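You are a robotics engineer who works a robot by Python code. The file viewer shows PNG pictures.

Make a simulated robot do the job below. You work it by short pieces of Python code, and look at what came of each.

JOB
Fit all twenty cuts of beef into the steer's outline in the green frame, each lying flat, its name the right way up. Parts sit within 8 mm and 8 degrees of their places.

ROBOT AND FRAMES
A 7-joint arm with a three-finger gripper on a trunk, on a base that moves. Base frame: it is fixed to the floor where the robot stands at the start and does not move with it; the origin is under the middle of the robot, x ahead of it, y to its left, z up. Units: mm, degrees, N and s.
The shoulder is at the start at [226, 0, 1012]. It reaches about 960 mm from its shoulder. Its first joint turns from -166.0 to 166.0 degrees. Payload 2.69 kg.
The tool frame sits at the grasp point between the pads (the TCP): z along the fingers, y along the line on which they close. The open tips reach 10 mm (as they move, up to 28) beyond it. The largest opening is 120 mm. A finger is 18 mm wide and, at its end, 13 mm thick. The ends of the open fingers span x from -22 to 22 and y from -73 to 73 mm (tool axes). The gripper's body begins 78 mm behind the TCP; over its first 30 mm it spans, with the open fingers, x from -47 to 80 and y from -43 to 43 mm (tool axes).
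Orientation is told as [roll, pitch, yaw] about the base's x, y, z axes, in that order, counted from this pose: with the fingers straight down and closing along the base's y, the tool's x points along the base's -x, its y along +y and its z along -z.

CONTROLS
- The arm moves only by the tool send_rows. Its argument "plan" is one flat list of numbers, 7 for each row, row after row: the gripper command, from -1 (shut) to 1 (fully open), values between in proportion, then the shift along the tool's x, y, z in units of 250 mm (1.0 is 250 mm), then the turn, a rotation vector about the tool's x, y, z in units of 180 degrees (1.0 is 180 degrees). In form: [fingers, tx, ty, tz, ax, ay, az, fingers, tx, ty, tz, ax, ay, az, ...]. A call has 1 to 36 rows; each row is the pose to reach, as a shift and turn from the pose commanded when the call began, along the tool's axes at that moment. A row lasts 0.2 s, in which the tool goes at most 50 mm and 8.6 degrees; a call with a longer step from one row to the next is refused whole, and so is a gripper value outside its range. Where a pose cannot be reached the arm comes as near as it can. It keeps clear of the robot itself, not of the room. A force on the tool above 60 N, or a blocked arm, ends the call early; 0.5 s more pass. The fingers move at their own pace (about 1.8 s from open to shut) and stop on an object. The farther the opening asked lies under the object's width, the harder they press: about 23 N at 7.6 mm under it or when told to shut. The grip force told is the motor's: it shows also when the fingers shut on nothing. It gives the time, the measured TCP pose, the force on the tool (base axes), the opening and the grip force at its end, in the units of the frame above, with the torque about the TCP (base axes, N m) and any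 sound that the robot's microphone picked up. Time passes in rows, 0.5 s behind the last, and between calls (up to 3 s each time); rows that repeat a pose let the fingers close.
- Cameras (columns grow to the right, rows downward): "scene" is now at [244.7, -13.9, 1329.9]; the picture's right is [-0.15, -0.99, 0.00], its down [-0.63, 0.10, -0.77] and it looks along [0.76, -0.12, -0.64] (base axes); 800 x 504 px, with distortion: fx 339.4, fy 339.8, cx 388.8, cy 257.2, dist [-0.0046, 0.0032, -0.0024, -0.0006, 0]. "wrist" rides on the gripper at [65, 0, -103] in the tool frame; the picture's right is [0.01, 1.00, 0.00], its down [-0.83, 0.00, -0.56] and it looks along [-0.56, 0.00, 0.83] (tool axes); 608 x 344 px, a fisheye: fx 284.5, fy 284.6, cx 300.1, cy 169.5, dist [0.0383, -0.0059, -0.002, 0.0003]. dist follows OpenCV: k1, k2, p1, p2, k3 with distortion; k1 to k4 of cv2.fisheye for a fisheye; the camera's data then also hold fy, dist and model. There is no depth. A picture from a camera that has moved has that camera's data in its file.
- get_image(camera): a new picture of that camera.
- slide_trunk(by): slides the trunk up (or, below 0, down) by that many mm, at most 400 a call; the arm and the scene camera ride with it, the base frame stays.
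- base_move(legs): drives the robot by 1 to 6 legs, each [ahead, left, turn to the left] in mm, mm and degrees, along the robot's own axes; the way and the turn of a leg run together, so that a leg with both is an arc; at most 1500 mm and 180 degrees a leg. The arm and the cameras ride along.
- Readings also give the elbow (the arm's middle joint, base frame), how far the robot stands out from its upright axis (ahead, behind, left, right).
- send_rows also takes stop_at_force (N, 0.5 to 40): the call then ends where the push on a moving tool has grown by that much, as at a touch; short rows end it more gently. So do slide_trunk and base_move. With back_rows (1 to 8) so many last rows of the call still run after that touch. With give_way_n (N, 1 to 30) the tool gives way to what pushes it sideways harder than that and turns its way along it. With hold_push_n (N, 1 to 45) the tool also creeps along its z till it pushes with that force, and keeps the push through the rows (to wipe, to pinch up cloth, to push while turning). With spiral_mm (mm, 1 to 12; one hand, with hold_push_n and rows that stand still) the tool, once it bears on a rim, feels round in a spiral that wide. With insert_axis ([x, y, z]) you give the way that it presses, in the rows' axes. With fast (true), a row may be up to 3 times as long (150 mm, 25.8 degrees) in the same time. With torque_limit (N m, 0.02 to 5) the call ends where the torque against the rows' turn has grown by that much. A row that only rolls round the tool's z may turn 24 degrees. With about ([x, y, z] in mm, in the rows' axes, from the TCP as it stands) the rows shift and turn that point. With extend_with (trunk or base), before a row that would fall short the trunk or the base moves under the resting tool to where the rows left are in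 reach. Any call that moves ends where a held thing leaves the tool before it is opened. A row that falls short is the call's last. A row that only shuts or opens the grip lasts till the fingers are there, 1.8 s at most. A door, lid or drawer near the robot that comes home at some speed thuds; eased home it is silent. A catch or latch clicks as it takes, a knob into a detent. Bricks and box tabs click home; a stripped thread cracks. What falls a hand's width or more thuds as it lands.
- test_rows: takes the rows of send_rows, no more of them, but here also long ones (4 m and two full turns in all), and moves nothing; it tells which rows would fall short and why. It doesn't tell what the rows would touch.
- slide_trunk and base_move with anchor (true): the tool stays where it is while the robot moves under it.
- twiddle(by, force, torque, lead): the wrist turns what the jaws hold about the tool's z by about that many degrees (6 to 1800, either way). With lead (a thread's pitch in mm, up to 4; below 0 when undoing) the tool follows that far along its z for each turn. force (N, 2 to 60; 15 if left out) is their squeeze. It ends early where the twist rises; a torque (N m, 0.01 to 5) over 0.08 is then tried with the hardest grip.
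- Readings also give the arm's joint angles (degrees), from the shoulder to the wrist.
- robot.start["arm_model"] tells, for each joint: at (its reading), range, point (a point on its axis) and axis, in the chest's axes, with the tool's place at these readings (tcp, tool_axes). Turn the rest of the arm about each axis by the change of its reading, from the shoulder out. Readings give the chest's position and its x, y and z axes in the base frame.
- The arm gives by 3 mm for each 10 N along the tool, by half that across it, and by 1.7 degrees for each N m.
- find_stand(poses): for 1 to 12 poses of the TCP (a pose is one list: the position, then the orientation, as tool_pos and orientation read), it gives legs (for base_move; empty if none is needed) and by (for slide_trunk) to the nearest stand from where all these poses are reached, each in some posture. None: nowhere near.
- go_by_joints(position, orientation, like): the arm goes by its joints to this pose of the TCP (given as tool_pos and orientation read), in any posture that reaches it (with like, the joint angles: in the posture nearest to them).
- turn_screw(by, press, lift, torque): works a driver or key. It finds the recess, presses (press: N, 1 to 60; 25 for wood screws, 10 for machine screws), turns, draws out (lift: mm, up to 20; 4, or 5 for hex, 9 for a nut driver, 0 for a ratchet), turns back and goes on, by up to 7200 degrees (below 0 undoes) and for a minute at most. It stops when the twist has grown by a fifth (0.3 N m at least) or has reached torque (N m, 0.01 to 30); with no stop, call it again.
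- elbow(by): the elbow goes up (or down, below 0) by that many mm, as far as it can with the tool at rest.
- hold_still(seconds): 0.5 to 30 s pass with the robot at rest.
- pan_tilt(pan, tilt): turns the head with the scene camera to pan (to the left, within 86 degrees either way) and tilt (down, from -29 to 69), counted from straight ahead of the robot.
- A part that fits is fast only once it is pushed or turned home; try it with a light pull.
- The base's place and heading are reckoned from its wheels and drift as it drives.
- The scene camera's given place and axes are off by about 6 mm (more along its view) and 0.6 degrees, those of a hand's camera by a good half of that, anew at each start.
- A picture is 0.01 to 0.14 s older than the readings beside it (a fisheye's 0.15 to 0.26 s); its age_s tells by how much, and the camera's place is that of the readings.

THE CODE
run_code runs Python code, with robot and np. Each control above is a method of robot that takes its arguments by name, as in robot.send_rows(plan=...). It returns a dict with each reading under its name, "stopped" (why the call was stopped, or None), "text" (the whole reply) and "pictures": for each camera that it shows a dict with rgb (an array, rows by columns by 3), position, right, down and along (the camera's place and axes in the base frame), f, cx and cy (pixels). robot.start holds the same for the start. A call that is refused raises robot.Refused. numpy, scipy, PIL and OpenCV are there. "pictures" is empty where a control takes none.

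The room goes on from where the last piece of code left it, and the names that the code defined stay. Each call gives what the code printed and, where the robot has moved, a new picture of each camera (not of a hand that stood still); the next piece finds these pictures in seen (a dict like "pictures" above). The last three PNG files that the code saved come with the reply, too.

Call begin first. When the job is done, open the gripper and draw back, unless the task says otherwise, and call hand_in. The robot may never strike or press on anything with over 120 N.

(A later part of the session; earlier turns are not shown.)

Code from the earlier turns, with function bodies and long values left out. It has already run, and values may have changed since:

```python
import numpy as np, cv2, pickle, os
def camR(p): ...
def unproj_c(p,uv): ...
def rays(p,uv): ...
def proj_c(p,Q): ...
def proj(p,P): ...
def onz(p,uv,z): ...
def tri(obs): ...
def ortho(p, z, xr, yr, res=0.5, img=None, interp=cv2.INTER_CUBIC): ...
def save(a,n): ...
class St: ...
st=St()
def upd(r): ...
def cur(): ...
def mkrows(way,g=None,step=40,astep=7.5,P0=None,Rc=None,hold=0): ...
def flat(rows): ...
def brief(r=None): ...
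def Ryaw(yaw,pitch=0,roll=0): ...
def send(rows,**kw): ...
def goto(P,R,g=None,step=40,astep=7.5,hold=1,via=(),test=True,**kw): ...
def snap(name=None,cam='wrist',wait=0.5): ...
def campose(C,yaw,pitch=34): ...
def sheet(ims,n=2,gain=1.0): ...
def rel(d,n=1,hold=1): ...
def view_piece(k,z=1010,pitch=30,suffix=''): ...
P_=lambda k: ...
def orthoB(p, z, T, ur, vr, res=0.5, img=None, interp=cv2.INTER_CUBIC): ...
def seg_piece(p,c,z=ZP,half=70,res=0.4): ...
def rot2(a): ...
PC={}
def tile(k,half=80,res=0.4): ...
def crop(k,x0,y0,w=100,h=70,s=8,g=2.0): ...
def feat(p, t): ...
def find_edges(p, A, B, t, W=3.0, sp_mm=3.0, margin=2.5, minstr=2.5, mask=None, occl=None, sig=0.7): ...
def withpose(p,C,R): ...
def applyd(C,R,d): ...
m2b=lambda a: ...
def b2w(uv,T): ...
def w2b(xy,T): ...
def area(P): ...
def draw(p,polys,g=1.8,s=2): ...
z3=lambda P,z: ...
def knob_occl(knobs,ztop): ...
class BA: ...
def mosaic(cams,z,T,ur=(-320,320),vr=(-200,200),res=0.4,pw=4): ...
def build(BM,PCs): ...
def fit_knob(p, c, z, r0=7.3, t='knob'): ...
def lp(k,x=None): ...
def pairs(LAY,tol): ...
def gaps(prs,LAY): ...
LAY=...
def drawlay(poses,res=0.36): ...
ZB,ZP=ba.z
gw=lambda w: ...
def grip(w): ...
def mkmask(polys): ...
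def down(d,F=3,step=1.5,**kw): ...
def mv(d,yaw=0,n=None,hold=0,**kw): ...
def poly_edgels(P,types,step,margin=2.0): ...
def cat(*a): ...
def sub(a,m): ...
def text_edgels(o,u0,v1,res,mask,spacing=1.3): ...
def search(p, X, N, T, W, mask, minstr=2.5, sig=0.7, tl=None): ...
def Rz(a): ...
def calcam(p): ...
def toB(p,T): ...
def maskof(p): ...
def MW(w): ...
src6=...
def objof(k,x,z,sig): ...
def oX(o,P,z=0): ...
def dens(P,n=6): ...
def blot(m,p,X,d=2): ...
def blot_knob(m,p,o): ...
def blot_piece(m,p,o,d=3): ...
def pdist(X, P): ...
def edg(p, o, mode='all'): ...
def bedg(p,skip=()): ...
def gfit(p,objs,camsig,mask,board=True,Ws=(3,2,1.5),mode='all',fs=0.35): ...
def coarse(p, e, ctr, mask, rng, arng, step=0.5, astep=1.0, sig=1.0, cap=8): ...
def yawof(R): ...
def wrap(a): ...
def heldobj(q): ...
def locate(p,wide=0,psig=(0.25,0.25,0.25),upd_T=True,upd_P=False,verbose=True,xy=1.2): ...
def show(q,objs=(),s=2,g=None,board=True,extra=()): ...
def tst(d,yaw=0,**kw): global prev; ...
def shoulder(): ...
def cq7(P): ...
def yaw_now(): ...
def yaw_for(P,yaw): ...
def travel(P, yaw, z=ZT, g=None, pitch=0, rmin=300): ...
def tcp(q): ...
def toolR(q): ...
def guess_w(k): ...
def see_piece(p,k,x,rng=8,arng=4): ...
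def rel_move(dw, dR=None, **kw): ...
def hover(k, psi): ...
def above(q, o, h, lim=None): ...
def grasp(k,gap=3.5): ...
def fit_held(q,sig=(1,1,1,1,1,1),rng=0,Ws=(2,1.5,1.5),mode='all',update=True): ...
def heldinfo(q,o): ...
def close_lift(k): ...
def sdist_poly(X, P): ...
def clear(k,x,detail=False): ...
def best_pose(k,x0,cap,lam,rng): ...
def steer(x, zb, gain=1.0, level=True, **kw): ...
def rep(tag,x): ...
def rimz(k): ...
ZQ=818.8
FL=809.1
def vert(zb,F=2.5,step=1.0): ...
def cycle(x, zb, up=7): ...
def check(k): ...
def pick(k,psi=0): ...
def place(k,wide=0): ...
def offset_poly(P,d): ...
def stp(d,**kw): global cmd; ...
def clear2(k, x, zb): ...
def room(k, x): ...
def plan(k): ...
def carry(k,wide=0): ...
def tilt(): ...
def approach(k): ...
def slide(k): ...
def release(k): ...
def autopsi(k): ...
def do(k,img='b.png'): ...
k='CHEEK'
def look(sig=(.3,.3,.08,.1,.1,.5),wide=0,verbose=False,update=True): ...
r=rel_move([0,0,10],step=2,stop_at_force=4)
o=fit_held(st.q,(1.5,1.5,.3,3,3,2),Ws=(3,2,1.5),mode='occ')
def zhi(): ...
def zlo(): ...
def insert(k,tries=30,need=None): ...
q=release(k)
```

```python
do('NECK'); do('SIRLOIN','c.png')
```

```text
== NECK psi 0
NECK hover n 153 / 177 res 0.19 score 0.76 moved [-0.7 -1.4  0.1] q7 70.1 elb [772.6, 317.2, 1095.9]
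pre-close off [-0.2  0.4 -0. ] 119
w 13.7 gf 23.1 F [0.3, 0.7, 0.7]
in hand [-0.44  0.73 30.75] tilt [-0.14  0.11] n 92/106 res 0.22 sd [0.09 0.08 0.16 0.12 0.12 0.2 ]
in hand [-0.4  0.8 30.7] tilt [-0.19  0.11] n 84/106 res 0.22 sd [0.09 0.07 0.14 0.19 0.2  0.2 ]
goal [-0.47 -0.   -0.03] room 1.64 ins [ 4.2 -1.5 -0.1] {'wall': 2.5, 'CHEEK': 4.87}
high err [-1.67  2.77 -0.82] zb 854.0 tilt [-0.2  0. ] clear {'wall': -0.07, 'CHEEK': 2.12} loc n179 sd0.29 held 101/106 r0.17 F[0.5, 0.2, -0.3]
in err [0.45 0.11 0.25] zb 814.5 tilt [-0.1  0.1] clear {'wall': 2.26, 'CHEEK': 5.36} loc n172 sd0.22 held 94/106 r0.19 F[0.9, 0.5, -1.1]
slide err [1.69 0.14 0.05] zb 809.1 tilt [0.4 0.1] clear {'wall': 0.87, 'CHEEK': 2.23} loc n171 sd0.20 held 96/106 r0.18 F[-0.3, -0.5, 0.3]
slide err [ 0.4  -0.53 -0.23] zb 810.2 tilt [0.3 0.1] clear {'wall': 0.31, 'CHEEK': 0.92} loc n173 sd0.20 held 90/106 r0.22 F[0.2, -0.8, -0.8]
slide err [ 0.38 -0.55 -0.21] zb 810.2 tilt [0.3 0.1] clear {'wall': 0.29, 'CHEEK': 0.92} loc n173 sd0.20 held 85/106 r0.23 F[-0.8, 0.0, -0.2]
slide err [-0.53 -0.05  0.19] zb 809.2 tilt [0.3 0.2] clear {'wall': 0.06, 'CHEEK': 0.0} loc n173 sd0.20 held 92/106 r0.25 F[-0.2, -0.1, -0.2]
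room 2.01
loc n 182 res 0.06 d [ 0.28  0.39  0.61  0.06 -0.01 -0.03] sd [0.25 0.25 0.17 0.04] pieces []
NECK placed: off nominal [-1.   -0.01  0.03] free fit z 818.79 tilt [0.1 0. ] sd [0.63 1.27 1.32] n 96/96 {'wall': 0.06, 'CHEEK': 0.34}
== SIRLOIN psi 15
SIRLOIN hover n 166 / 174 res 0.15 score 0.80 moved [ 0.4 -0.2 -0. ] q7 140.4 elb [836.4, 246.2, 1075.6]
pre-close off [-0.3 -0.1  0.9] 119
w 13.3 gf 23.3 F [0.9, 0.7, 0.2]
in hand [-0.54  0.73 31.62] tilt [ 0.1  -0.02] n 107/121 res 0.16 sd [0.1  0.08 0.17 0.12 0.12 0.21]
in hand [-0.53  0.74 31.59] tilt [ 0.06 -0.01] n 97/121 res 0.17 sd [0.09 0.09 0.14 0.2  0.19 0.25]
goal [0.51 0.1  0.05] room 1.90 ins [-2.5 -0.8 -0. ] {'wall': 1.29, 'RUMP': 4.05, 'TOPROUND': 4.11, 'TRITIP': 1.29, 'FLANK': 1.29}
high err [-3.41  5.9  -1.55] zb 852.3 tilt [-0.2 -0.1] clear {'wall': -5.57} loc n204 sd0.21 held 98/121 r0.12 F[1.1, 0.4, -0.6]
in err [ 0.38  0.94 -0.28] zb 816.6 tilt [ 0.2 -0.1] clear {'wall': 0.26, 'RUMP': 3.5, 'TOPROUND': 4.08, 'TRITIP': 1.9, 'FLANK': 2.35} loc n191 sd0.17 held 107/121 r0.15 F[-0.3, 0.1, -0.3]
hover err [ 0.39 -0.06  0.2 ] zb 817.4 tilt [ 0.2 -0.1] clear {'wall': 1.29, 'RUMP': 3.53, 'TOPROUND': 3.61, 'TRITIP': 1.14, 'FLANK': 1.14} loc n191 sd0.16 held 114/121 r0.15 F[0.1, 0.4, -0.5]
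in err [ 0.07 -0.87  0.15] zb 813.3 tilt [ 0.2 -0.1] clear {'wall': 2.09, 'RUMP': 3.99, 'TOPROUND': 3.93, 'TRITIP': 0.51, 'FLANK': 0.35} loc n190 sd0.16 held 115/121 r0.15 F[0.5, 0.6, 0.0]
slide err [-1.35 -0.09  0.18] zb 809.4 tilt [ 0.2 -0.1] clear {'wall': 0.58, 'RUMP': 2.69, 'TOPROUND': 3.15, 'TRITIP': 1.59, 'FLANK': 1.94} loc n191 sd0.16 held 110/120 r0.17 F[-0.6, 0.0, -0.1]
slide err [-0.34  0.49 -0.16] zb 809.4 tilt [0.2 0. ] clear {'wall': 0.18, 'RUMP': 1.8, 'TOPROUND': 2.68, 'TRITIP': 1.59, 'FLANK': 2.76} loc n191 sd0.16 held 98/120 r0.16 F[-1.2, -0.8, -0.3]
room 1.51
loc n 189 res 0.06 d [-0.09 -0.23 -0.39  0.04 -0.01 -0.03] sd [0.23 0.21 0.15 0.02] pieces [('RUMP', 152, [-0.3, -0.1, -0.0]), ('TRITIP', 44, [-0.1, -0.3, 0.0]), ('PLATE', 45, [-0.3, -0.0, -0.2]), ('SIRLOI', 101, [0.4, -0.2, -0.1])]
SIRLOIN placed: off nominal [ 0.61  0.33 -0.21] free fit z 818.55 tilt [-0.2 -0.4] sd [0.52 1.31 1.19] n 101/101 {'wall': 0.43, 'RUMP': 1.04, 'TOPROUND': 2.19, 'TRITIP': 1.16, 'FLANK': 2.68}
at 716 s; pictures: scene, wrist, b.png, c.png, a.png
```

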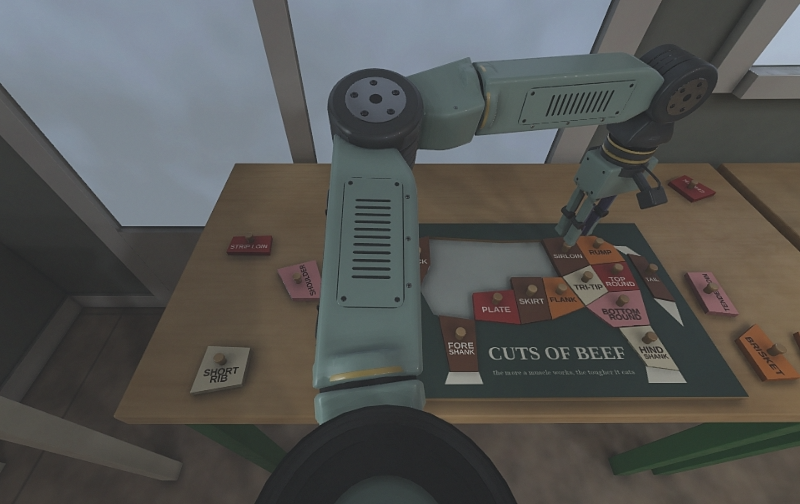

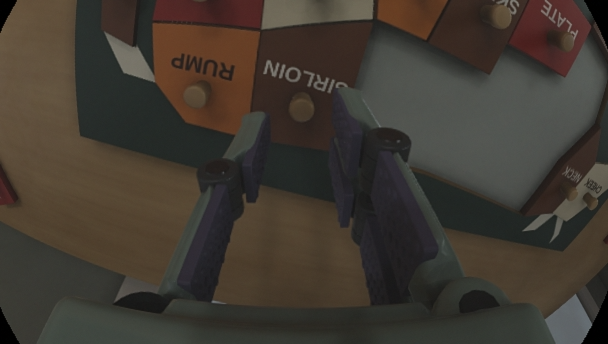

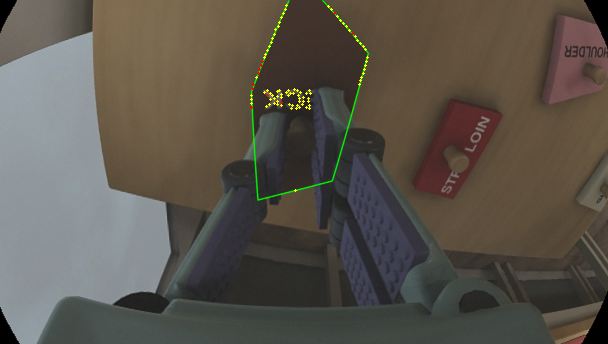

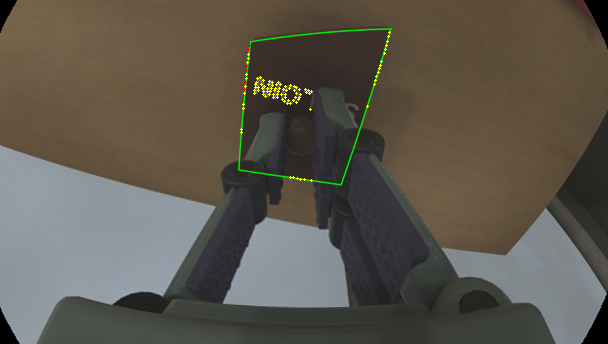

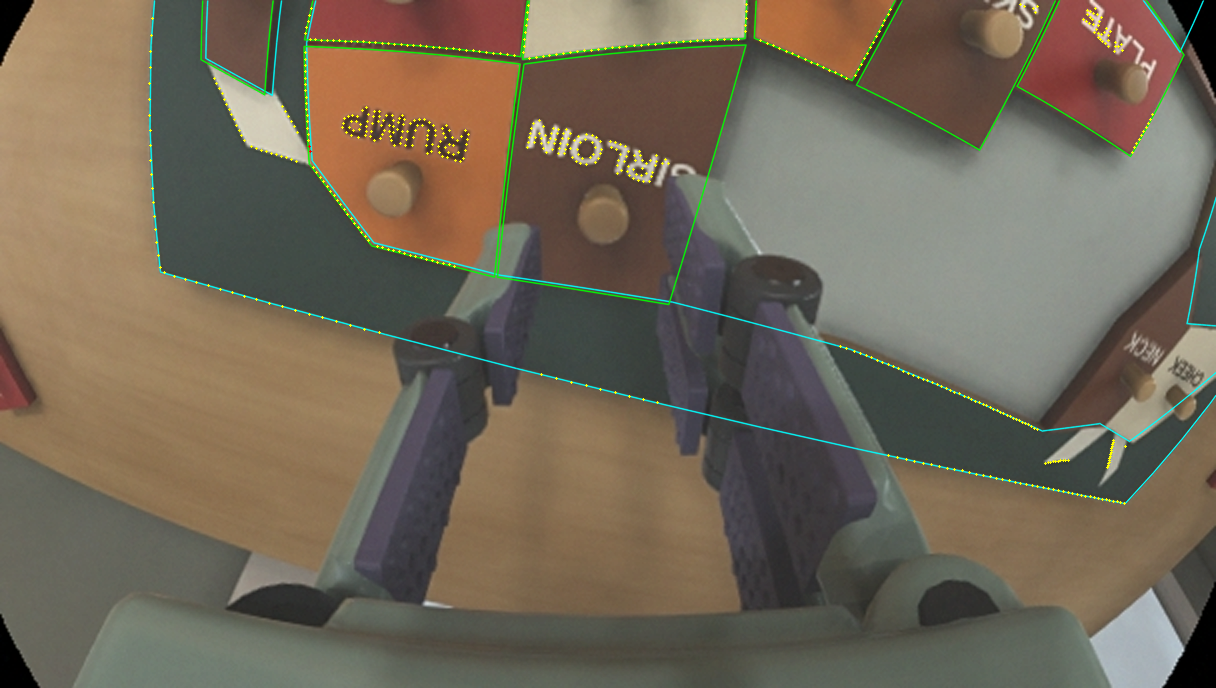

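```python
do('STRIP')
travel([*b2w((-100,20),st.T),935],st.T[2]+50)
r=upd(robot.base_move(legs=[[0,-450,0]])); print(r['stopped'],r['robot x, y, heading'],r['tool_pos'],r['chest position'])
travel([*b2w((60,20),st.T),935],st.T[2]+30)
q=locate(snap(),wide=14); print(st.T); q=locate(snap(),wide=2,upd_P=False); print(st.T); save(show(q,q['objs']),'c.png')
```

```text
== STRIP psi 20
STRIP hover n 155 / 155 res 0.10 score 0.88 moved [ 0.2 -0.6 -0.1] q7 142.7 elb [673.2, 383.7, 1068.7]
pre-close off [ 0.1  0.3 -0.2] 114
w 13.6 gf 22.3 F [-0.5, 0.2, -0.3]
in hand [ 0.13  0.62 30.66] tilt [0.17 0.1 ] n 112/116 res 0.11 sd [0.06 0.04 0.14 0.11 0.12 0.1 ]
in hand [ 0.13  0.62 30.68] tilt [0.16 0.1 ] n 112/116 res 0.11 sd [0.06 0.04 0.12 0.18 0.19 0.1 ]
goal [0.06 0.19 0.02] room 1.49 ins [-0.3 -2.  -0.1] {'wall': 2.5, 'SIRLOIN': 2.51}
high err [ 1.77 -3.45  0.65] zb 852.2 tilt [-0.3 -0.3] clear {'wall': 5.6, 'SIRLOIN': 0.7} loc n201 sd0.23 held 115/116 r0.11 F[-0.4, 0.4, 0.3]
in err [ 1.24  1.   -0.13] zb 813.9 tilt [0.  0.1] clear {'wall': 1.45, 'SIRLOIN': 1.26} loc n175 sd0.22 held 116/116 r0.12 F[0.6, -1.0, -0.4]
slide err [-0.15  0.31 -0.22] zb 809.5 tilt [0.1 0.1] clear {'wall': 0.17, 'SIRLOIN': 2.17} loc n171 sd0.23 held 113/116 r0.14 F[0.7, 0.9, 0.3]
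room 1.23
loc n 193 res 0.05 d [-0.22 -0.22 -0.32 -0.01  0.   -0.02] sd [0.28 0.23 0.13 0.02] pieces [('NECK', 84, [-0.3, -0.1, -0.1])]
STRIP placed: off nominal [-0.06  0.5  -0.16] free fit z 818.56 tilt [0.  0.7] sd [0.35 0.81 0.75] n 142/142 {'wall': 0.21, 'SIRLOIN': 2.11}
None [280.4, -381.5, -4.0] [853.4, -538.6, 935.3] [407.0, -391.1, 1001.9]
coarse [ 4.    0.   -0.15] 0.77
loc n 226 res 0.05 d [-0.11 -0.17 -0.22 -0.05 -0.01 -0.21] sd [0.18 0.21 0.08 0.02] pieces [('FLANK', 181, [-0.4, -0.4, -0.2])]
(np.float64(858.2495051785991), np.float64(-183.7379066600427), np.float64(-3.3254297964394652))
coarse [0.   0.   0.15] 0.77
loc n 227 res 0.05 d [ 0.03  0.   -0.19 -0.05 -0.    0.15] sd [0.18 0.21 0.08 0.02] pieces [('FLANK', 181, [-0.4, -0.4, -0.2])]
(np.float64(858.2483788875693), np.float64(-183.70860328680516), np.float64(-3.3246618008006834))
at 756 s; pictures: scene, wrist, b.png, a.png, c.png
```

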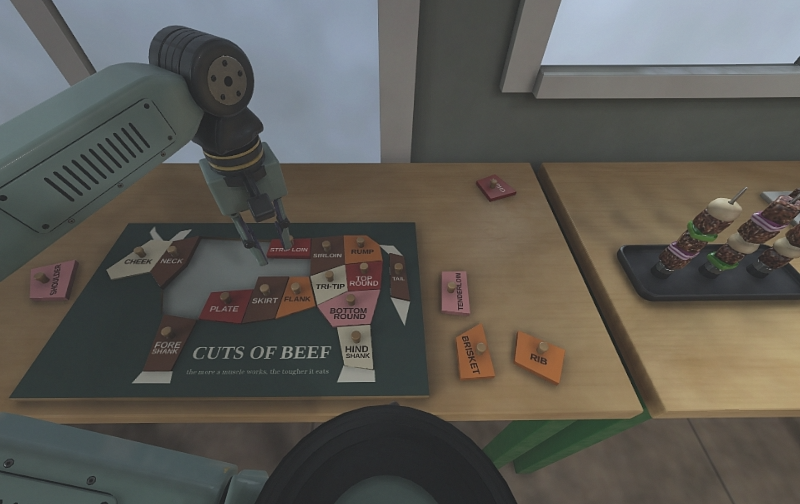

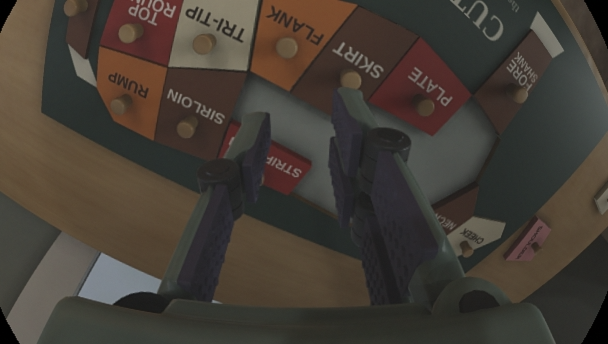

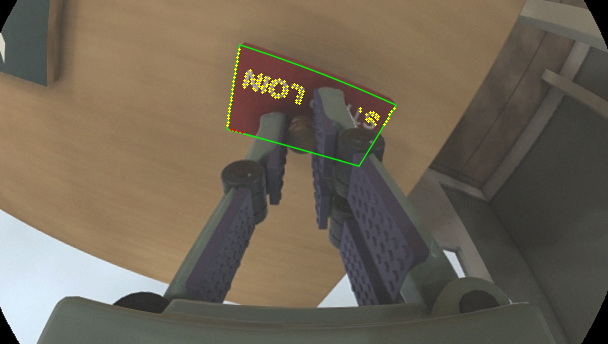

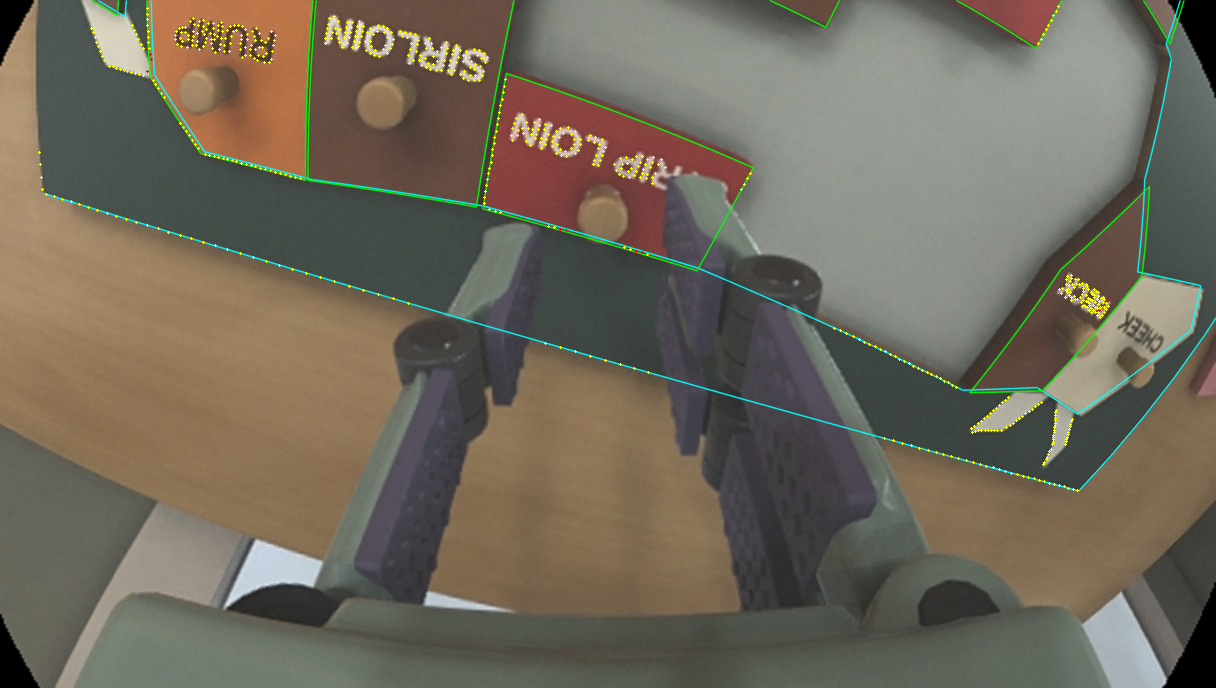

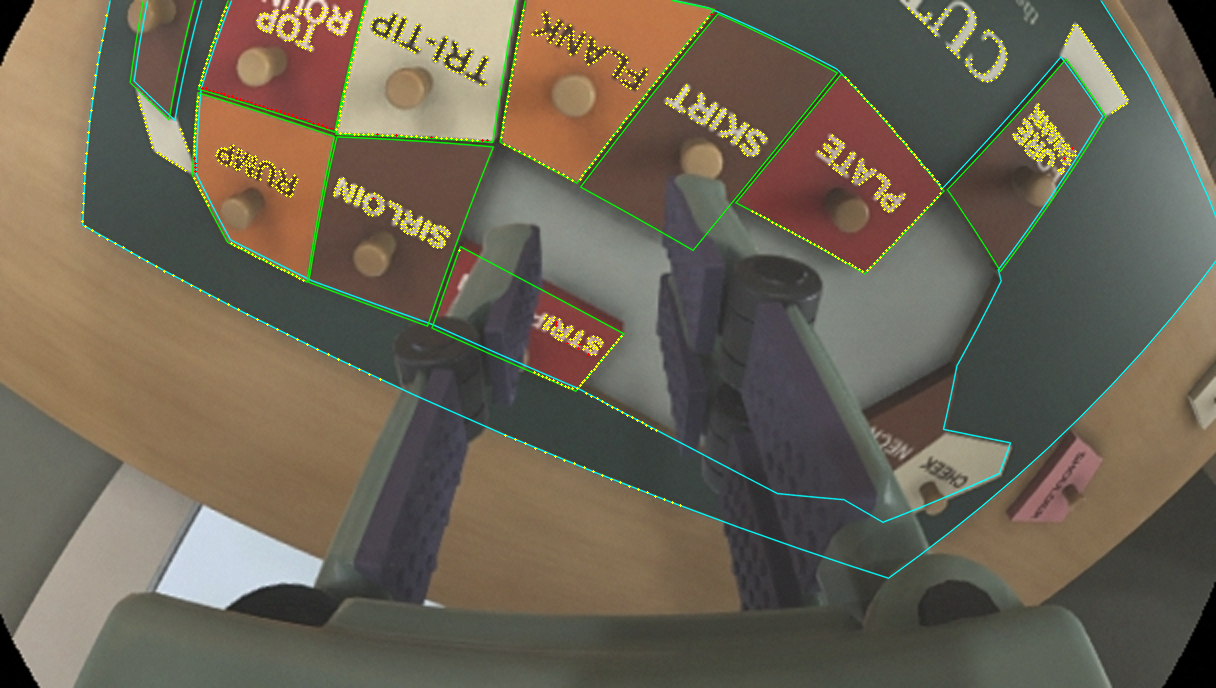

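```python
src6=src6.replace("if o['n']>60 and o['sd'][[0,1]].max()<0.2:","if o['n']>60 and o['sd'][[0,1]].max()<0.25 and np.linalg.norm((o['t']-q['position'])[:2])<125:")
i0=src6.index('def locate'); i1=src6.index('def show'); exec(src6[i0:i1])
q=locate(snap(),upd_P=True,psig=(.5,.5,.5))
do('CHUCK'); do('BRISKET','c.png')
```

```text
loc n 227 res 0.05 d [-0.02 -0.17 -0.18 -0.02 -0.01 -0.01] sd [0.21 0.25 0.09 0.03] pieces [('FLANK', 181, [-0.5, -0.5, -0.2]), ('SKIRT', 101, [-0.3, -0.2, 0.0]), ('FORESH', 154, [-0.1, -0.3, 0.1])]
== CHUCK psi 30
CHUCK hover n 160 / 160 res 0.09 score 0.92 moved [-0.7 -1.  -0.1] q7 -3.9 elb [856.4, -434.5, 1096.3]
pre-close off [-0.5  0.2 -0.4] 119
w 13.3 gf 22.7 F [0.1, -0.2, -0.2]
in hand [-0.62  1.11 30.39] tilt [ 0.08 -0.05] n 95/99 res 0.16 sd [0.06 0.1  0.15 0.11 0.12 0.18]
in hand [-0.61  1.06 30.41] tilt [-0.02  0.02] n 95/99 res 0.18 sd [0.06 0.09 0.13 0.16 0.19 0.18]
goal [-0.47  0.31  0.08] room 1.78 ins [ 0.4 -2.  -0.2] {'wall': 2.5, 'NECK': 2.54}
refit in hand [-0.43  0.97 30.23] tilt [-1.58  0.78] n 99/99 res 0.14 sd [0.05 0.1  0.18 0.36 0.39 0.15]
high err [-3.38 -1.12 -0.12] zb 854.7 tilt [-1.3  1. ] clear {'wall': 2.7, 'NECK': -0.89} loc n102 sd0.35 held 99/99 r0.14 F[0.4, 0.0, -0.1]
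in err [ 0.58 -0.22  0.46] zb 813.5 tilt [ 0. -0.] clear {'wall': 2.41, 'NECK': 2.92} loc n76 sd0.24 held 96/99 r0.13 F[0.8, -0.3, -0.1]
in2 err [-1.29 -0.84  0.31] zb 812.1 tilt [0.1 0.1] clear {'wall': 3.26, 'NECK': 1.14} loc n41 sd0.30 held 97/99 r0.13 F[-0.7, -0.5, 0.4]
slide err [ 1.25 -1.32  0.38] zb 809.2 tilt [-0.2  0. ] clear {'wall': 1.45, 'NECK': 3.09} loc n77 sd0.24 held 93/99 r0.20 F[-0.2, -0.4, 1.2]
slide err [-0.62  0.06 -0.01] zb 809.3 tilt [-0.2  0.1] clear {'wall': 0.45, 'NECK': 1.35} loc n82 sd0.24 held 93/99 r0.21 F[-0.8, 0.3, 0.9]
room 1.91
loc n 93 res 0.06 d [-0.21  0.08 -0.16  0.05 -0.02  0.05] sd [0.36 0.26 0.22 0.05] pieces [('STRIP', 55, [0.3, -0.1, -0.2])]
CHUCK placed: off nominal [-1.09  0.36  0.06] free fit z 819.35 tilt [-1.1  0.6] sd [0.4  0.53 0.79] n 144/145 {'wall': 0.45, 'NECK': 1.37}
== BRISKET psi 30
BRISKET hover n 150 / 150 res 0.09 score 0.96 moved [ 0.1 -0.1  0.1] q7 131.6 elb [786.8, -199.3, 1113.0]
pre-close off [-0.3 -0.1 -0.8] 120
w 13.5 gf 22.5 F [0.6, 0.6, 0.3]
in hand [-0.22  0.87 30.03] tilt [0.06 0.16] n 101/103 res 0.14 sd [0.05 0.07 0.15 0.12 0.12 0.13]
in hand [-0.21  0.97 30.04] tilt [0.05 0.14] n 80/104 res 0.16 sd [0.07 0.08 0.14 0.2  0.19 0.18]
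goal [ 0.03 -0.36 -0.01] room 1.76 ins [-0.2  3.7 -0.2] {'wall': 1.85, 'PLATE': 1.85, 'FORESHANK': 5.1, 'NECK': 1.85}
high err [-0.4  -1.61  0.8 ] zb 854.2 tilt [ 0.1 -0.2] clear {'wall': 0.61, 'PLATE': 1.61, 'FORESHANK': 3.26, 'NECK': 2.16} loc n174 sd0.26 held 77/103 r0.20 F[-0.2, 1.2, -0.9]
in err [0.81 0.32 0.18] zb 813.0 tilt [ 0. -0.] clear {'wall': 2.78, 'PLATE': 0.96, 'FORESHANK': 5.53, 'NECK': 2.46} loc n86 sd0.24 held 94/104 r0.14 F[-1.1, 0.3, 0.2]
slide err [ 0.29 -0.21 -0.  ] zb 810.5 tilt [ 0.1 -0.1] clear {'wall': 0.29, 'PLATE': 0.89, 'FORESHANK': 1.27, 'NECK': 4.17} loc n81 sd0.24 held 95/103 r0.16 F[0.0, -0.6, -0.2]
slide err [-0.73 -0.15  0.01] zb 809.4 tilt [ 0. -0.] clear {'wall': -0.0, 'PLATE': 1.9, 'FORESHANK': 1.16, 'NECK': 3.47} loc n78 sd0.24 held 97/104 r0.10 F[0.4, 1.0, -0.5]
room 1.97
loc n 183 res 0.06 d [ 0.27  0.39  0.66  0.05 -0.03 -0.01] sd [0.33 0.26 0.15 0.05] pieces [('STRIP', 185, [0.3, 0.2, 0.1]), ('CHUCK', 66, [0.4, 0.1, -0.1])]
BRISKET placed: off nominal [-0.46 -0.56  0.01] free fit z 818.22 tilt [ 0.1 -0.2] sd [0.39 0.74 0.9 ] n 152/152 {'wall': 0.16, 'PLATE': 1.57, 'FORESHANK': 1.15, 'NECK': 3.66}
at 823 s; pictures: scene, wrist, b.png, c.png, a.png
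```

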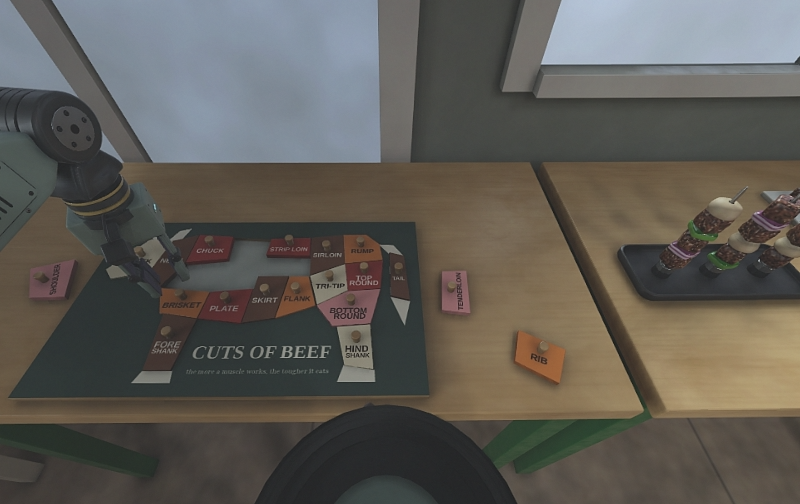

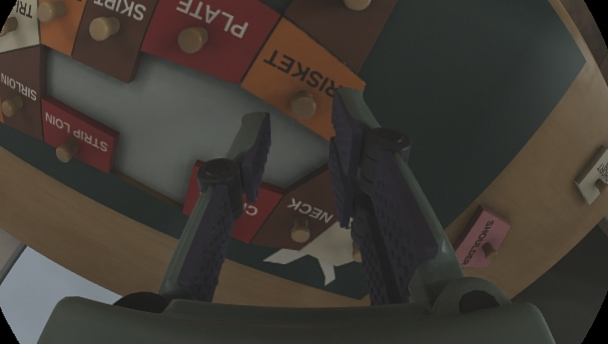

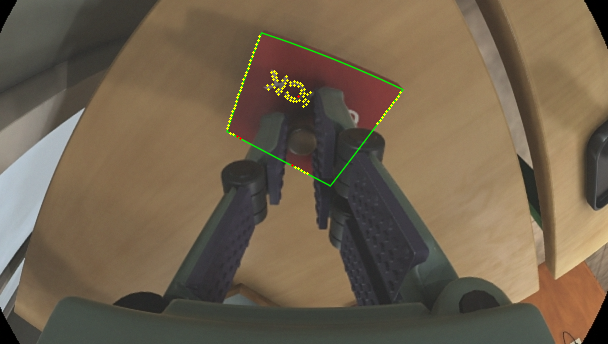

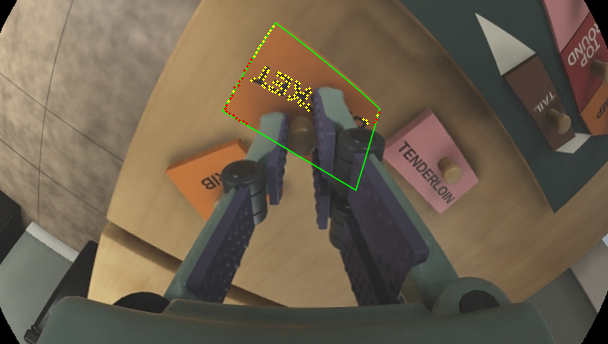

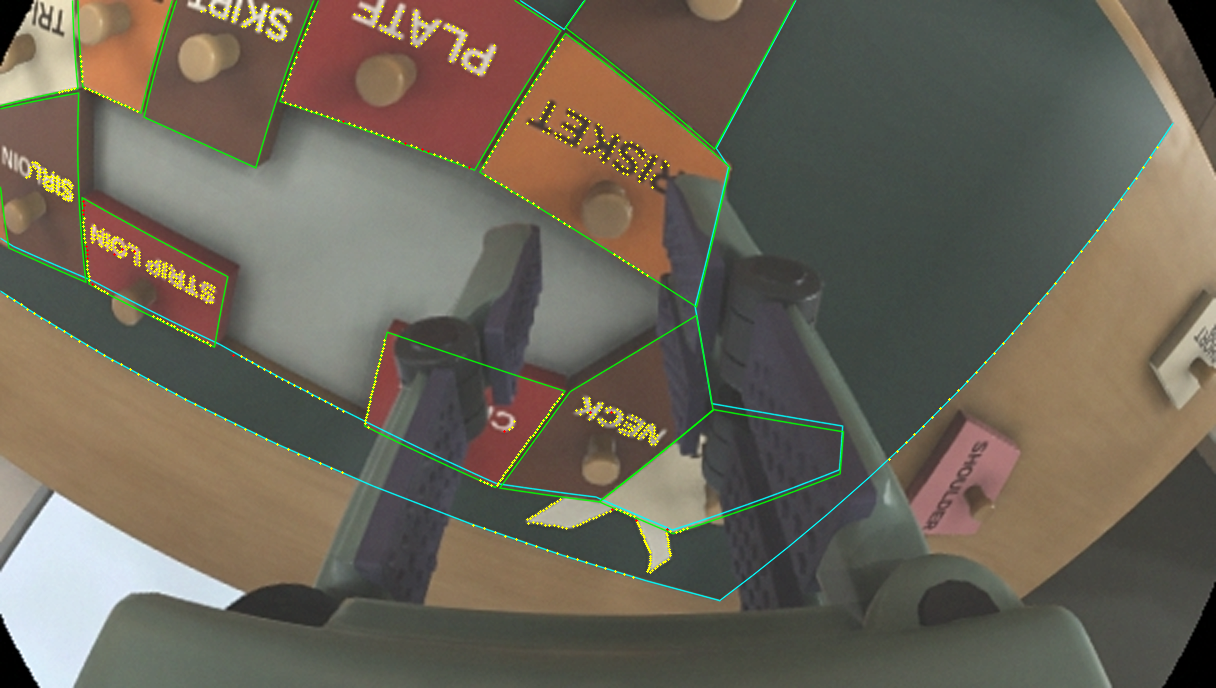

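```python
do('TENDERLOIN')
```

```text
== TENDERLOIN psi 5
TENDERLOIN hover n 210 / 214 res 0.09 score 0.97 moved [ 0.7 -0.5  0.1] q7 10.5 elb [768.9, -178.8, 1124.3]
pre-close off [-0.2 -0.2 -0.9] 158
w 13.1 gf 22.6 F [-0.4, 0.3, 0.3]
in hand [-0.32  1.04 29.86] tilt [-0.2   0.09] n 162/168 res 0.16 sd [0.04 0.05 0.1  0.12 0.11 0.09]
in hand [-0.33  1.06 29.89] tilt [-0.23  0.06] n 167/168 res 0.15 sd [0.04 0.05 0.09 0.18 0.15 0.09]
goal [ 0.6  -0.04  0.02] room 1.90 ins [-0.5  0.4 -0.3] {'TRITIP': 2.92, 'FLANK': 2.15, 'SKIRT': 1.51, 'SIRLOIN': 1.75, 'STRIP': 1.51}
high err [ 1.64 -0.57 -1.25] zb 854.0 tilt [-0.3  0.1] clear {'TRITIP': 1.95, 'FLANK': 0.61, 'SKIRT': 0.76, 'SIRLOIN': -0.04, 'STRIP': 1.13} loc n187 sd0.18 held 152/168 r0.20 F[0.1, 0.5, 0.2]
in err [-1.8   0.59 -0.27] zb 816.1 tilt [-0.  0.] clear {'TRITIP': 4.9, 'FLANK': 2.53, 'SKIRT': 2.04, 'SIRLOIN': 3.44, 'STRIP': 0.79} loc n181 sd0.15 held 164/168 r0.17 F[0.4, 0.4, 0.3]
in err [-0.8   1.18 -0.27] zb 813.7 tilt [-0.1  0.1] clear {'TRITIP': 4.12, 'FLANK': 3.12, 'SKIRT': 2.64, 'SIRLOIN': 2.39, 'STRIP': 0.16} loc n180 sd0.15 held 164/168 r0.16 F[0.2, 0.4, -0.4]
slide err [ 0.94 -0.01 -0.09] zb 810.6 tilt [-0.1  0. ] clear {'TRITIP': 1.39, 'FLANK': 1.87, 'SKIRT': 1.15, 'SIRLOIN': 0.26, 'STRIP': 1.73} loc n168 sd0.15 held 163/168 r0.15 F[-0.2, -0.1, -0.6]
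slide err [ 0.12 -0.74  0.34] zb 809.6 tilt [-0.2  0. ] clear {'TRITIP': 1.93, 'FLANK': 1.23, 'SKIRT': 0.25, 'SIRLOIN': 0.91, 'STRIP': 2.17} loc n166 sd0.15 held 163/168 r0.15 F[-0.1, 0.0, -1.1]
room 2.07
loc n 185 res 0.08 d [-0.07  0.58 -0.63 -0.    0.01 -0.06] sd [0.24 0.22 0.12 0.03] pieces [('PLATE', 47, [0.4, 0.2, 0.0]), ('NECK', 89, [-0.4, 0.2, 0.0]), ('SIRLOI', 134, [0.4, 0.1, 0.4]), ('BRISKE', 152, [-0.4, 0.2, -0.1])]
TENDERLOIN placed: off nominal [ 0.77 -0.8   0.18] free fit z 818.53 tilt [-0.4  0.5] sd [0.28 0.81 0.5 ] n 203/203 {'TRITIP': 1.87, 'FLANK': 1.17, 'SKIRT': 0.36, 'SIRLOIN': 1.79, 'STRIP': 2.46}
at 858 s; pictures: scene, wrist, b.png, a.png
```

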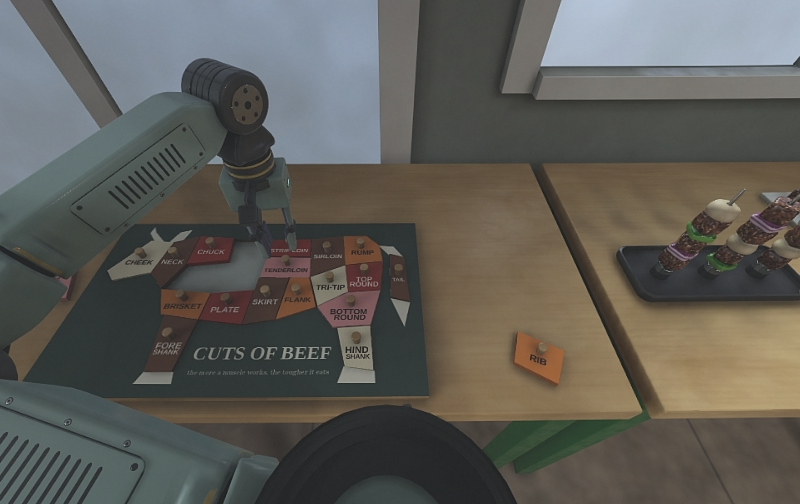

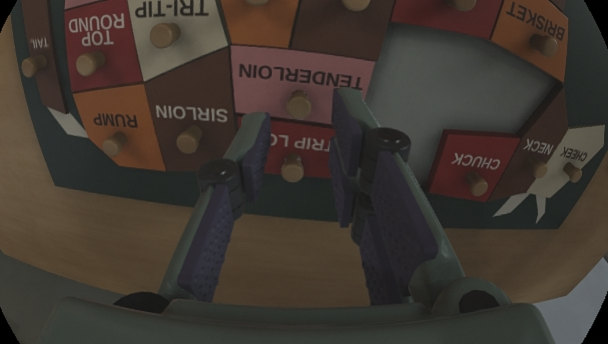

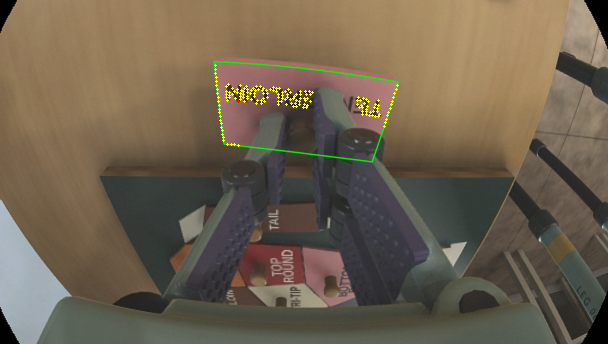

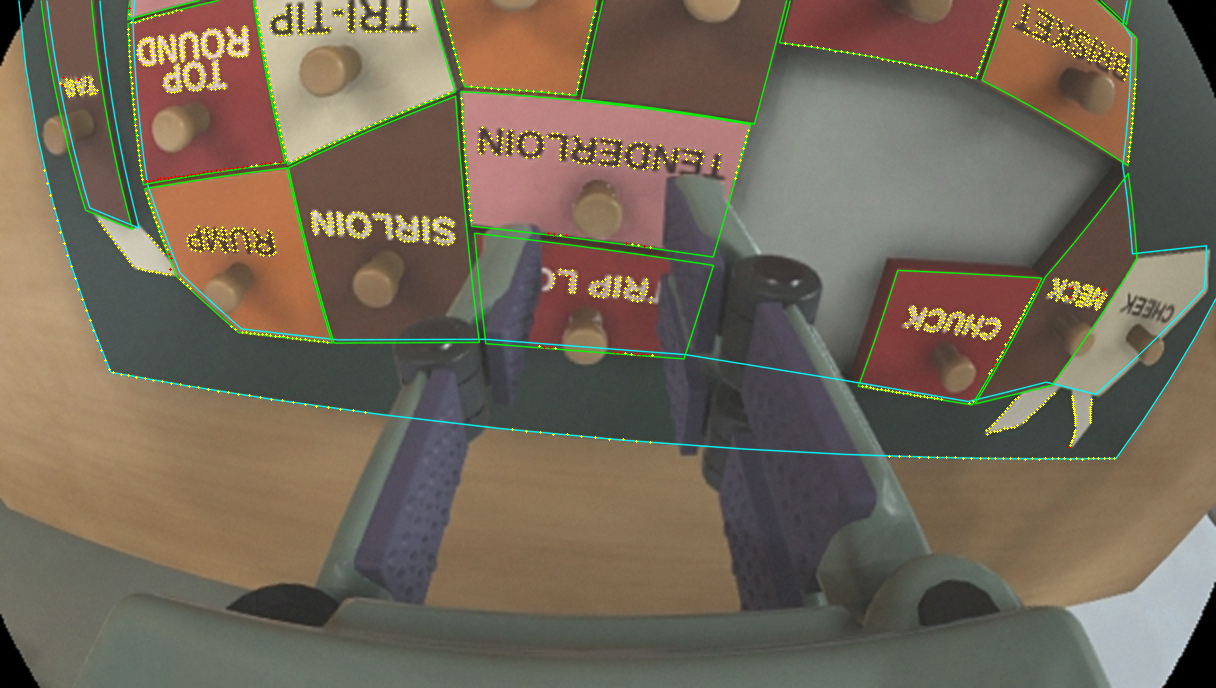

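```python
do('RIB')
travel([*b2w((100,20),st.T),935],st.T[2]+50)
r=upd(robot.base_move(legs=[[0,420,0]])); print(r['stopped'],r['robot x, y, heading'],r['tool_pos'],r['chest position'])
travel([*b2w((-70,90),st.T),915],st.T[2]+0)
q=locate(snap(),wide=14); print(st.T); q=locate(snap(),wide=2); print(st.T); q=locate(snap(),upd_P=True,psig=(.5,.5,.5)); save(show(q,q['objs']),'c.png')
print({k:clear(k,LAY[k],True) for k in ('SHOULDER','SHORTRIB')})
```

```text
== RIB psi 20
RIB hover n 124 / 124 res 0.08 score 0.98 moved [0.2 0.5 0.1] q7 74.7 elb [841.1, -307.9, 1112.9]
pre-close off [0.9 0.1 0.2] 97
w 13.6 gf 23.2 F [-0.5, -0.5, -1.1]
in hand [ 0.82  0.96 31.18] tilt [-0.08 -0.01] n 75/77 res 0.10 sd [0.07 0.07 0.14 0.12 0.12 0.16]
in hand [ 0.75  1.14 31.26] tilt [-0.02 -0.06] n 65/75 res 0.15 sd [0.07 0.09 0.14 0.2  0.2  0.22]
goal [0.07 0.22 0.02] room 1.57 ins [-0.7 -1.3 -0. ] {'wall': 1.86, 'STRIP': 1.84, 'CHUCK': 1.84, 'TENDERLOIN': 2.8}
high err [0.05 2.9  1.07] zb 850.5 tilt [-0.  -0.3] clear {'wall': -1.68, 'STRIP': 1.53, 'CHUCK': 1.66, 'TENDERLOIN': 2.26} loc n164 sd0.24 held 67/78 r0.25 F[0.3, 0.4, -1.4]
in err [-0.08 -0.73 -0.02] zb 813.8 tilt [0.3 0.1] clear {'wall': 2.61, 'STRIP': 1.89, 'CHUCK': 1.69, 'TENDERLOIN': 2.85} loc n133 sd0.19 held 77/78 r0.14 F[0.0, -1.3, -0.2]
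slide err [-0.12  0.23  0.01] zb 809.2 tilt [0.3 0.2] clear {'wall': 0.23, 'STRIP': 1.32, 'CHUCK': 2.53, 'TENDERLOIN': 2.27} loc n133 sd0.18 held 78/78 r0.09 F[-1.1, 0.2, 0.4]
room 1.78
loc n 164 res 0.04 d [ 0.48  0.33  0.13  0.04 -0.09  0.03] sd [0.26 0.25 0.14 0.03] pieces [('TENDER', 45, [0.1, -0.4, -0.1])]
RIB placed: off nominal [0.12 0.46 0.05] free fit z 818.86 tilt [0.2 0.2] sd [0.43 0.66 0.85] n 117/117 {'wall': 0.19, 'STRIP': 1.31, 'CHUCK': 2.7, 'TENDERLOIN': 2.1}
None [314.2, 37.5, -3.9] [900.1, 132.4, 934.9] [440.2, 27.2, 1002.0]
coarse [-3.    4.    0.25] 0.72
loc n 188 res 0.06 d [-0.07  0.45 -1.13  0.01 -0.05 -0.03] sd [0.19 0.22 0.1  0.02] pieces []
(np.float64(860.9957882894493), np.float64(-181.1844156814608), np.float64(-3.0298332678127338))
coarse [0.   0.   0.15] 0.67
loc n 188 res 0.05 d [-0.06  0.01 -1.14 -0.   -0.06  0.16] sd [0.19 0.22 0.1  0.02] pieces []
(np.float64(860.9793901899695), np.float64(-181.24144311936152), np.float64(-3.0353742619821986))
loc n 189 res 0.06 d [ 0.07 -0.03 -1.06 -0.   -0.05 -0.  ] sd [0.24 0.25 0.13 0.03] pieces [('SIRLOI', 132, [0.3, -0.1, -0.0]), ('TENDER', 233, [0.3, -0.0, -0.0])]
{'SHOULDER': {'wall': 1.0, 'PLATE': 2.19, 'NECK': 2.25, 'CHUCK': 2.03, 'BRISKET': 1.99, 'RIB': 2.4}, 'SHORTRIB': {'SKIRT': 1.09, 'PLATE': 1.24, 'CHUCK': 3.1, 'BRISKET': 2.26, 'TENDERLOIN': 2.41, 'RIB': 1.8}}
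at 899 s; pictures: scene, wrist, b.png, a.png, c.png
```

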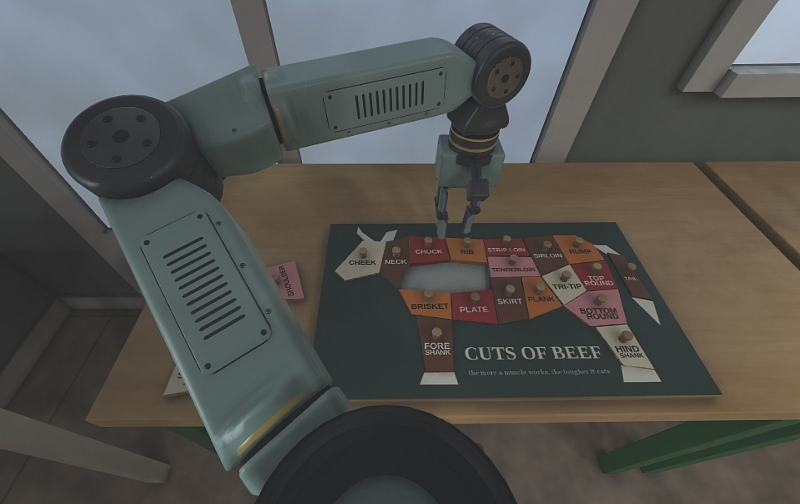

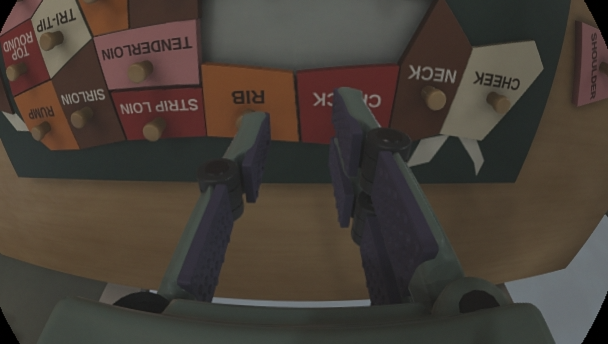

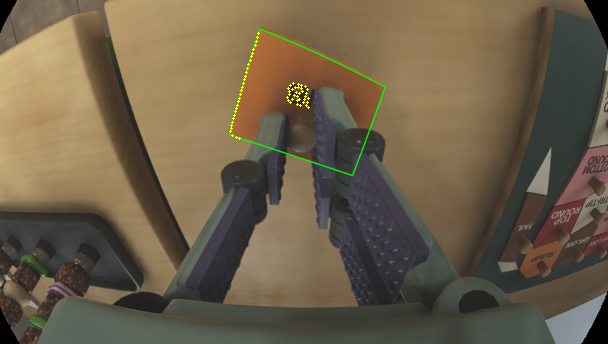

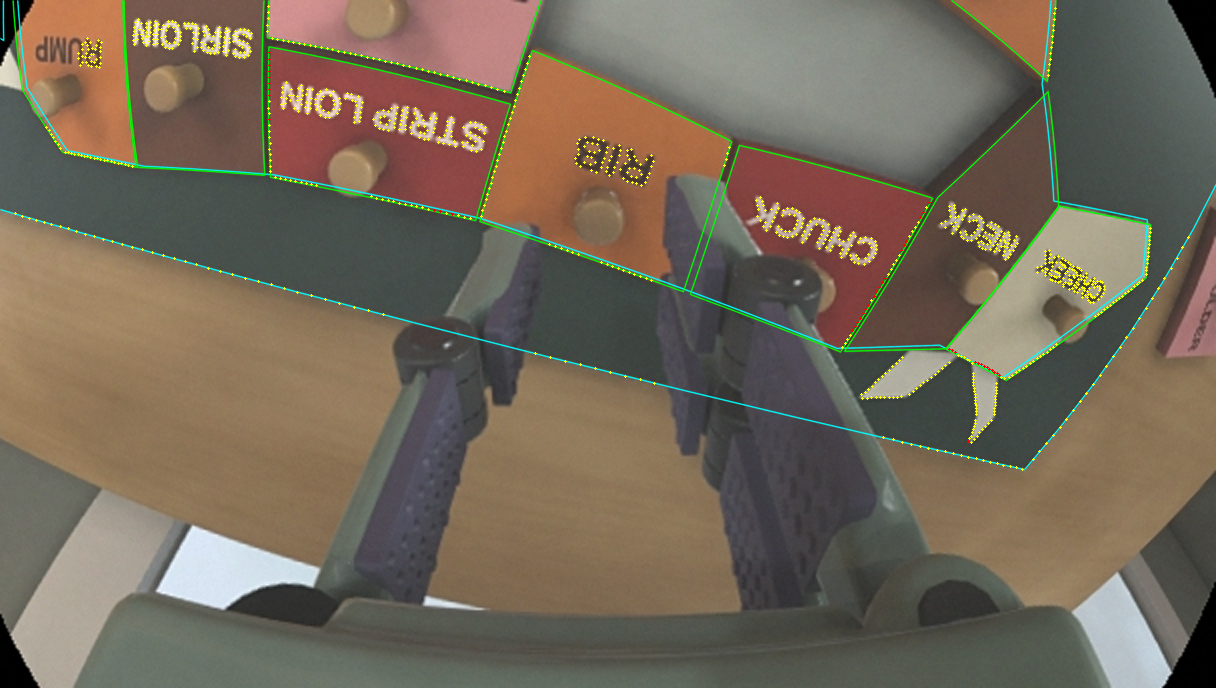

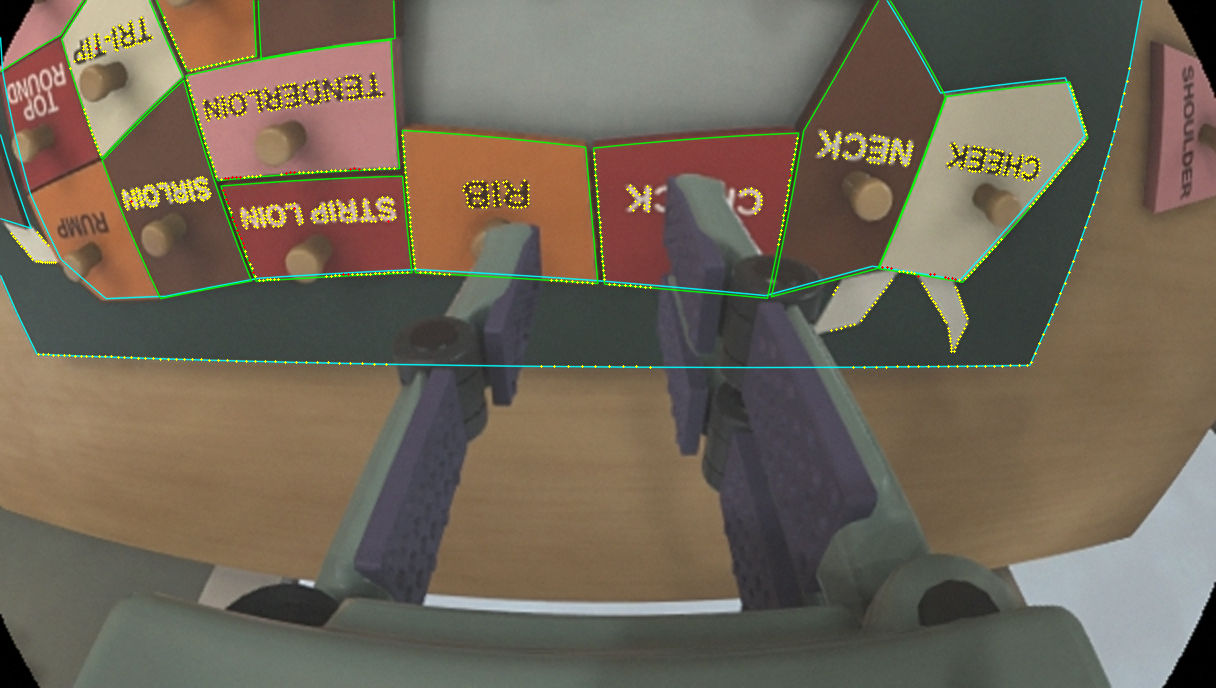

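```python
do('SHOULDER'); print(clear('SHORTRIB',LAY['SHORTRIB'],True))
```

```text
== SHOULDER psi 0
SHOULDER hover n 199 / 201 res 0.15 score 0.98 moved [-1.   0.8 -0.1] q7 37.6 elb [591.6, 356.5, 1121.2]
pre-close off [0.5 0.3 0.3] 165
w 13.5 gf 22.9 F [-0.6, 0.7, -0.4]
in hand [ 0.53  0.43 31.  ] tilt [0.35 0.01] n 163/174 res 0.12 sd [0.03 0.05 0.1  0.11 0.11 0.07]
in hand [ 0.56  0.44 30.89] tilt [0.34 0.13] n 160/174 res 0.13 sd [0.03 0.05 0.1  0.17 0.17 0.08]
goal [-0.62  0.07 -0.  ] room 1.90 ins [ 1.5  0.1 -0.4] {'wall': 1.85, 'PLATE': 1.86, 'NECK': 2.77, 'CHUCK': 1.86, 'BRISKET': 2.01, 'RIB': 1.85}
high err [-1.31  1.73  2.28] zb 856.0 tilt [ 0.2 -0.6] clear {'wall': 1.65, 'PLATE': 4.88, 'NECK': 0.89, 'CHUCK': -1.15, 'BRISKET': 2.22, 'RIB': 3.07} loc n154 sd0.19 held 150/172 r0.16 F[0.6, 0.6, -0.6]
in err [ 0.33  0.19 -0.01] zb 812.9 tilt [0.1 0.2] clear {'wall': 2.22, 'PLATE': 1.95, 'NECK': 2.99, 'CHUCK': 1.7, 'BRISKET': 2.22, 'RIB': 1.57} loc n138 sd0.16 held 169/172 r0.15 F[-0.5, 0.0, -0.1]
slide err [-0.07 -0.32  0.19] zb 809.2 tilt [0.1 0.2] clear {'wall': 0.28, 'PLATE': 2.46, 'NECK': 1.7, 'CHUCK': 2.04, 'BRISKET': 1.54, 'RIB': 3.1} loc n134 sd0.16 held 169/172 r0.15 F[0.0, 0.0, 0.6]
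room 1.81
loc n 153 res 0.06 d [-0.45 -0.43 -0.61 -0.01  0.08  0.01] sd [0.26 0.23 0.12 0.04] pieces [('TRITIP', 115, [0.3, 0.0, 0.1]), ('SKIRT', 98, [0.0, -0.5, -0.3]), ('SIRLOI', 109, [0.4, -0.1, 0.1]), ('STRIP', 177, [0.3, 0.0, -0.0]), ('SHOULD', 209, [-0.0, 0.3, -0.1])]
SHOULDER placed: off nominal [-0.7   0.    0.08] free fit z 818.03 tilt [0.2 0.4] sd [0.24 0.49 0.56] n 227/227 {'wall': 0.47, 'PLATE': 2.65, 'NECK': 1.6, 'CHUCK': 1.88, 'BRISKET': 1.78, 'RIB': 2.97}
{'SKIRT': 1.09, 'PLATE': 1.24, 'CHUCK': 3.1, 'BRISKET': 2.26, 'TENDERLOIN': 2.41, 'RIB': 1.8, 'SHOULDER': 1.93}
at 931 s; pictures: scene, wrist, b.png, a.png
```

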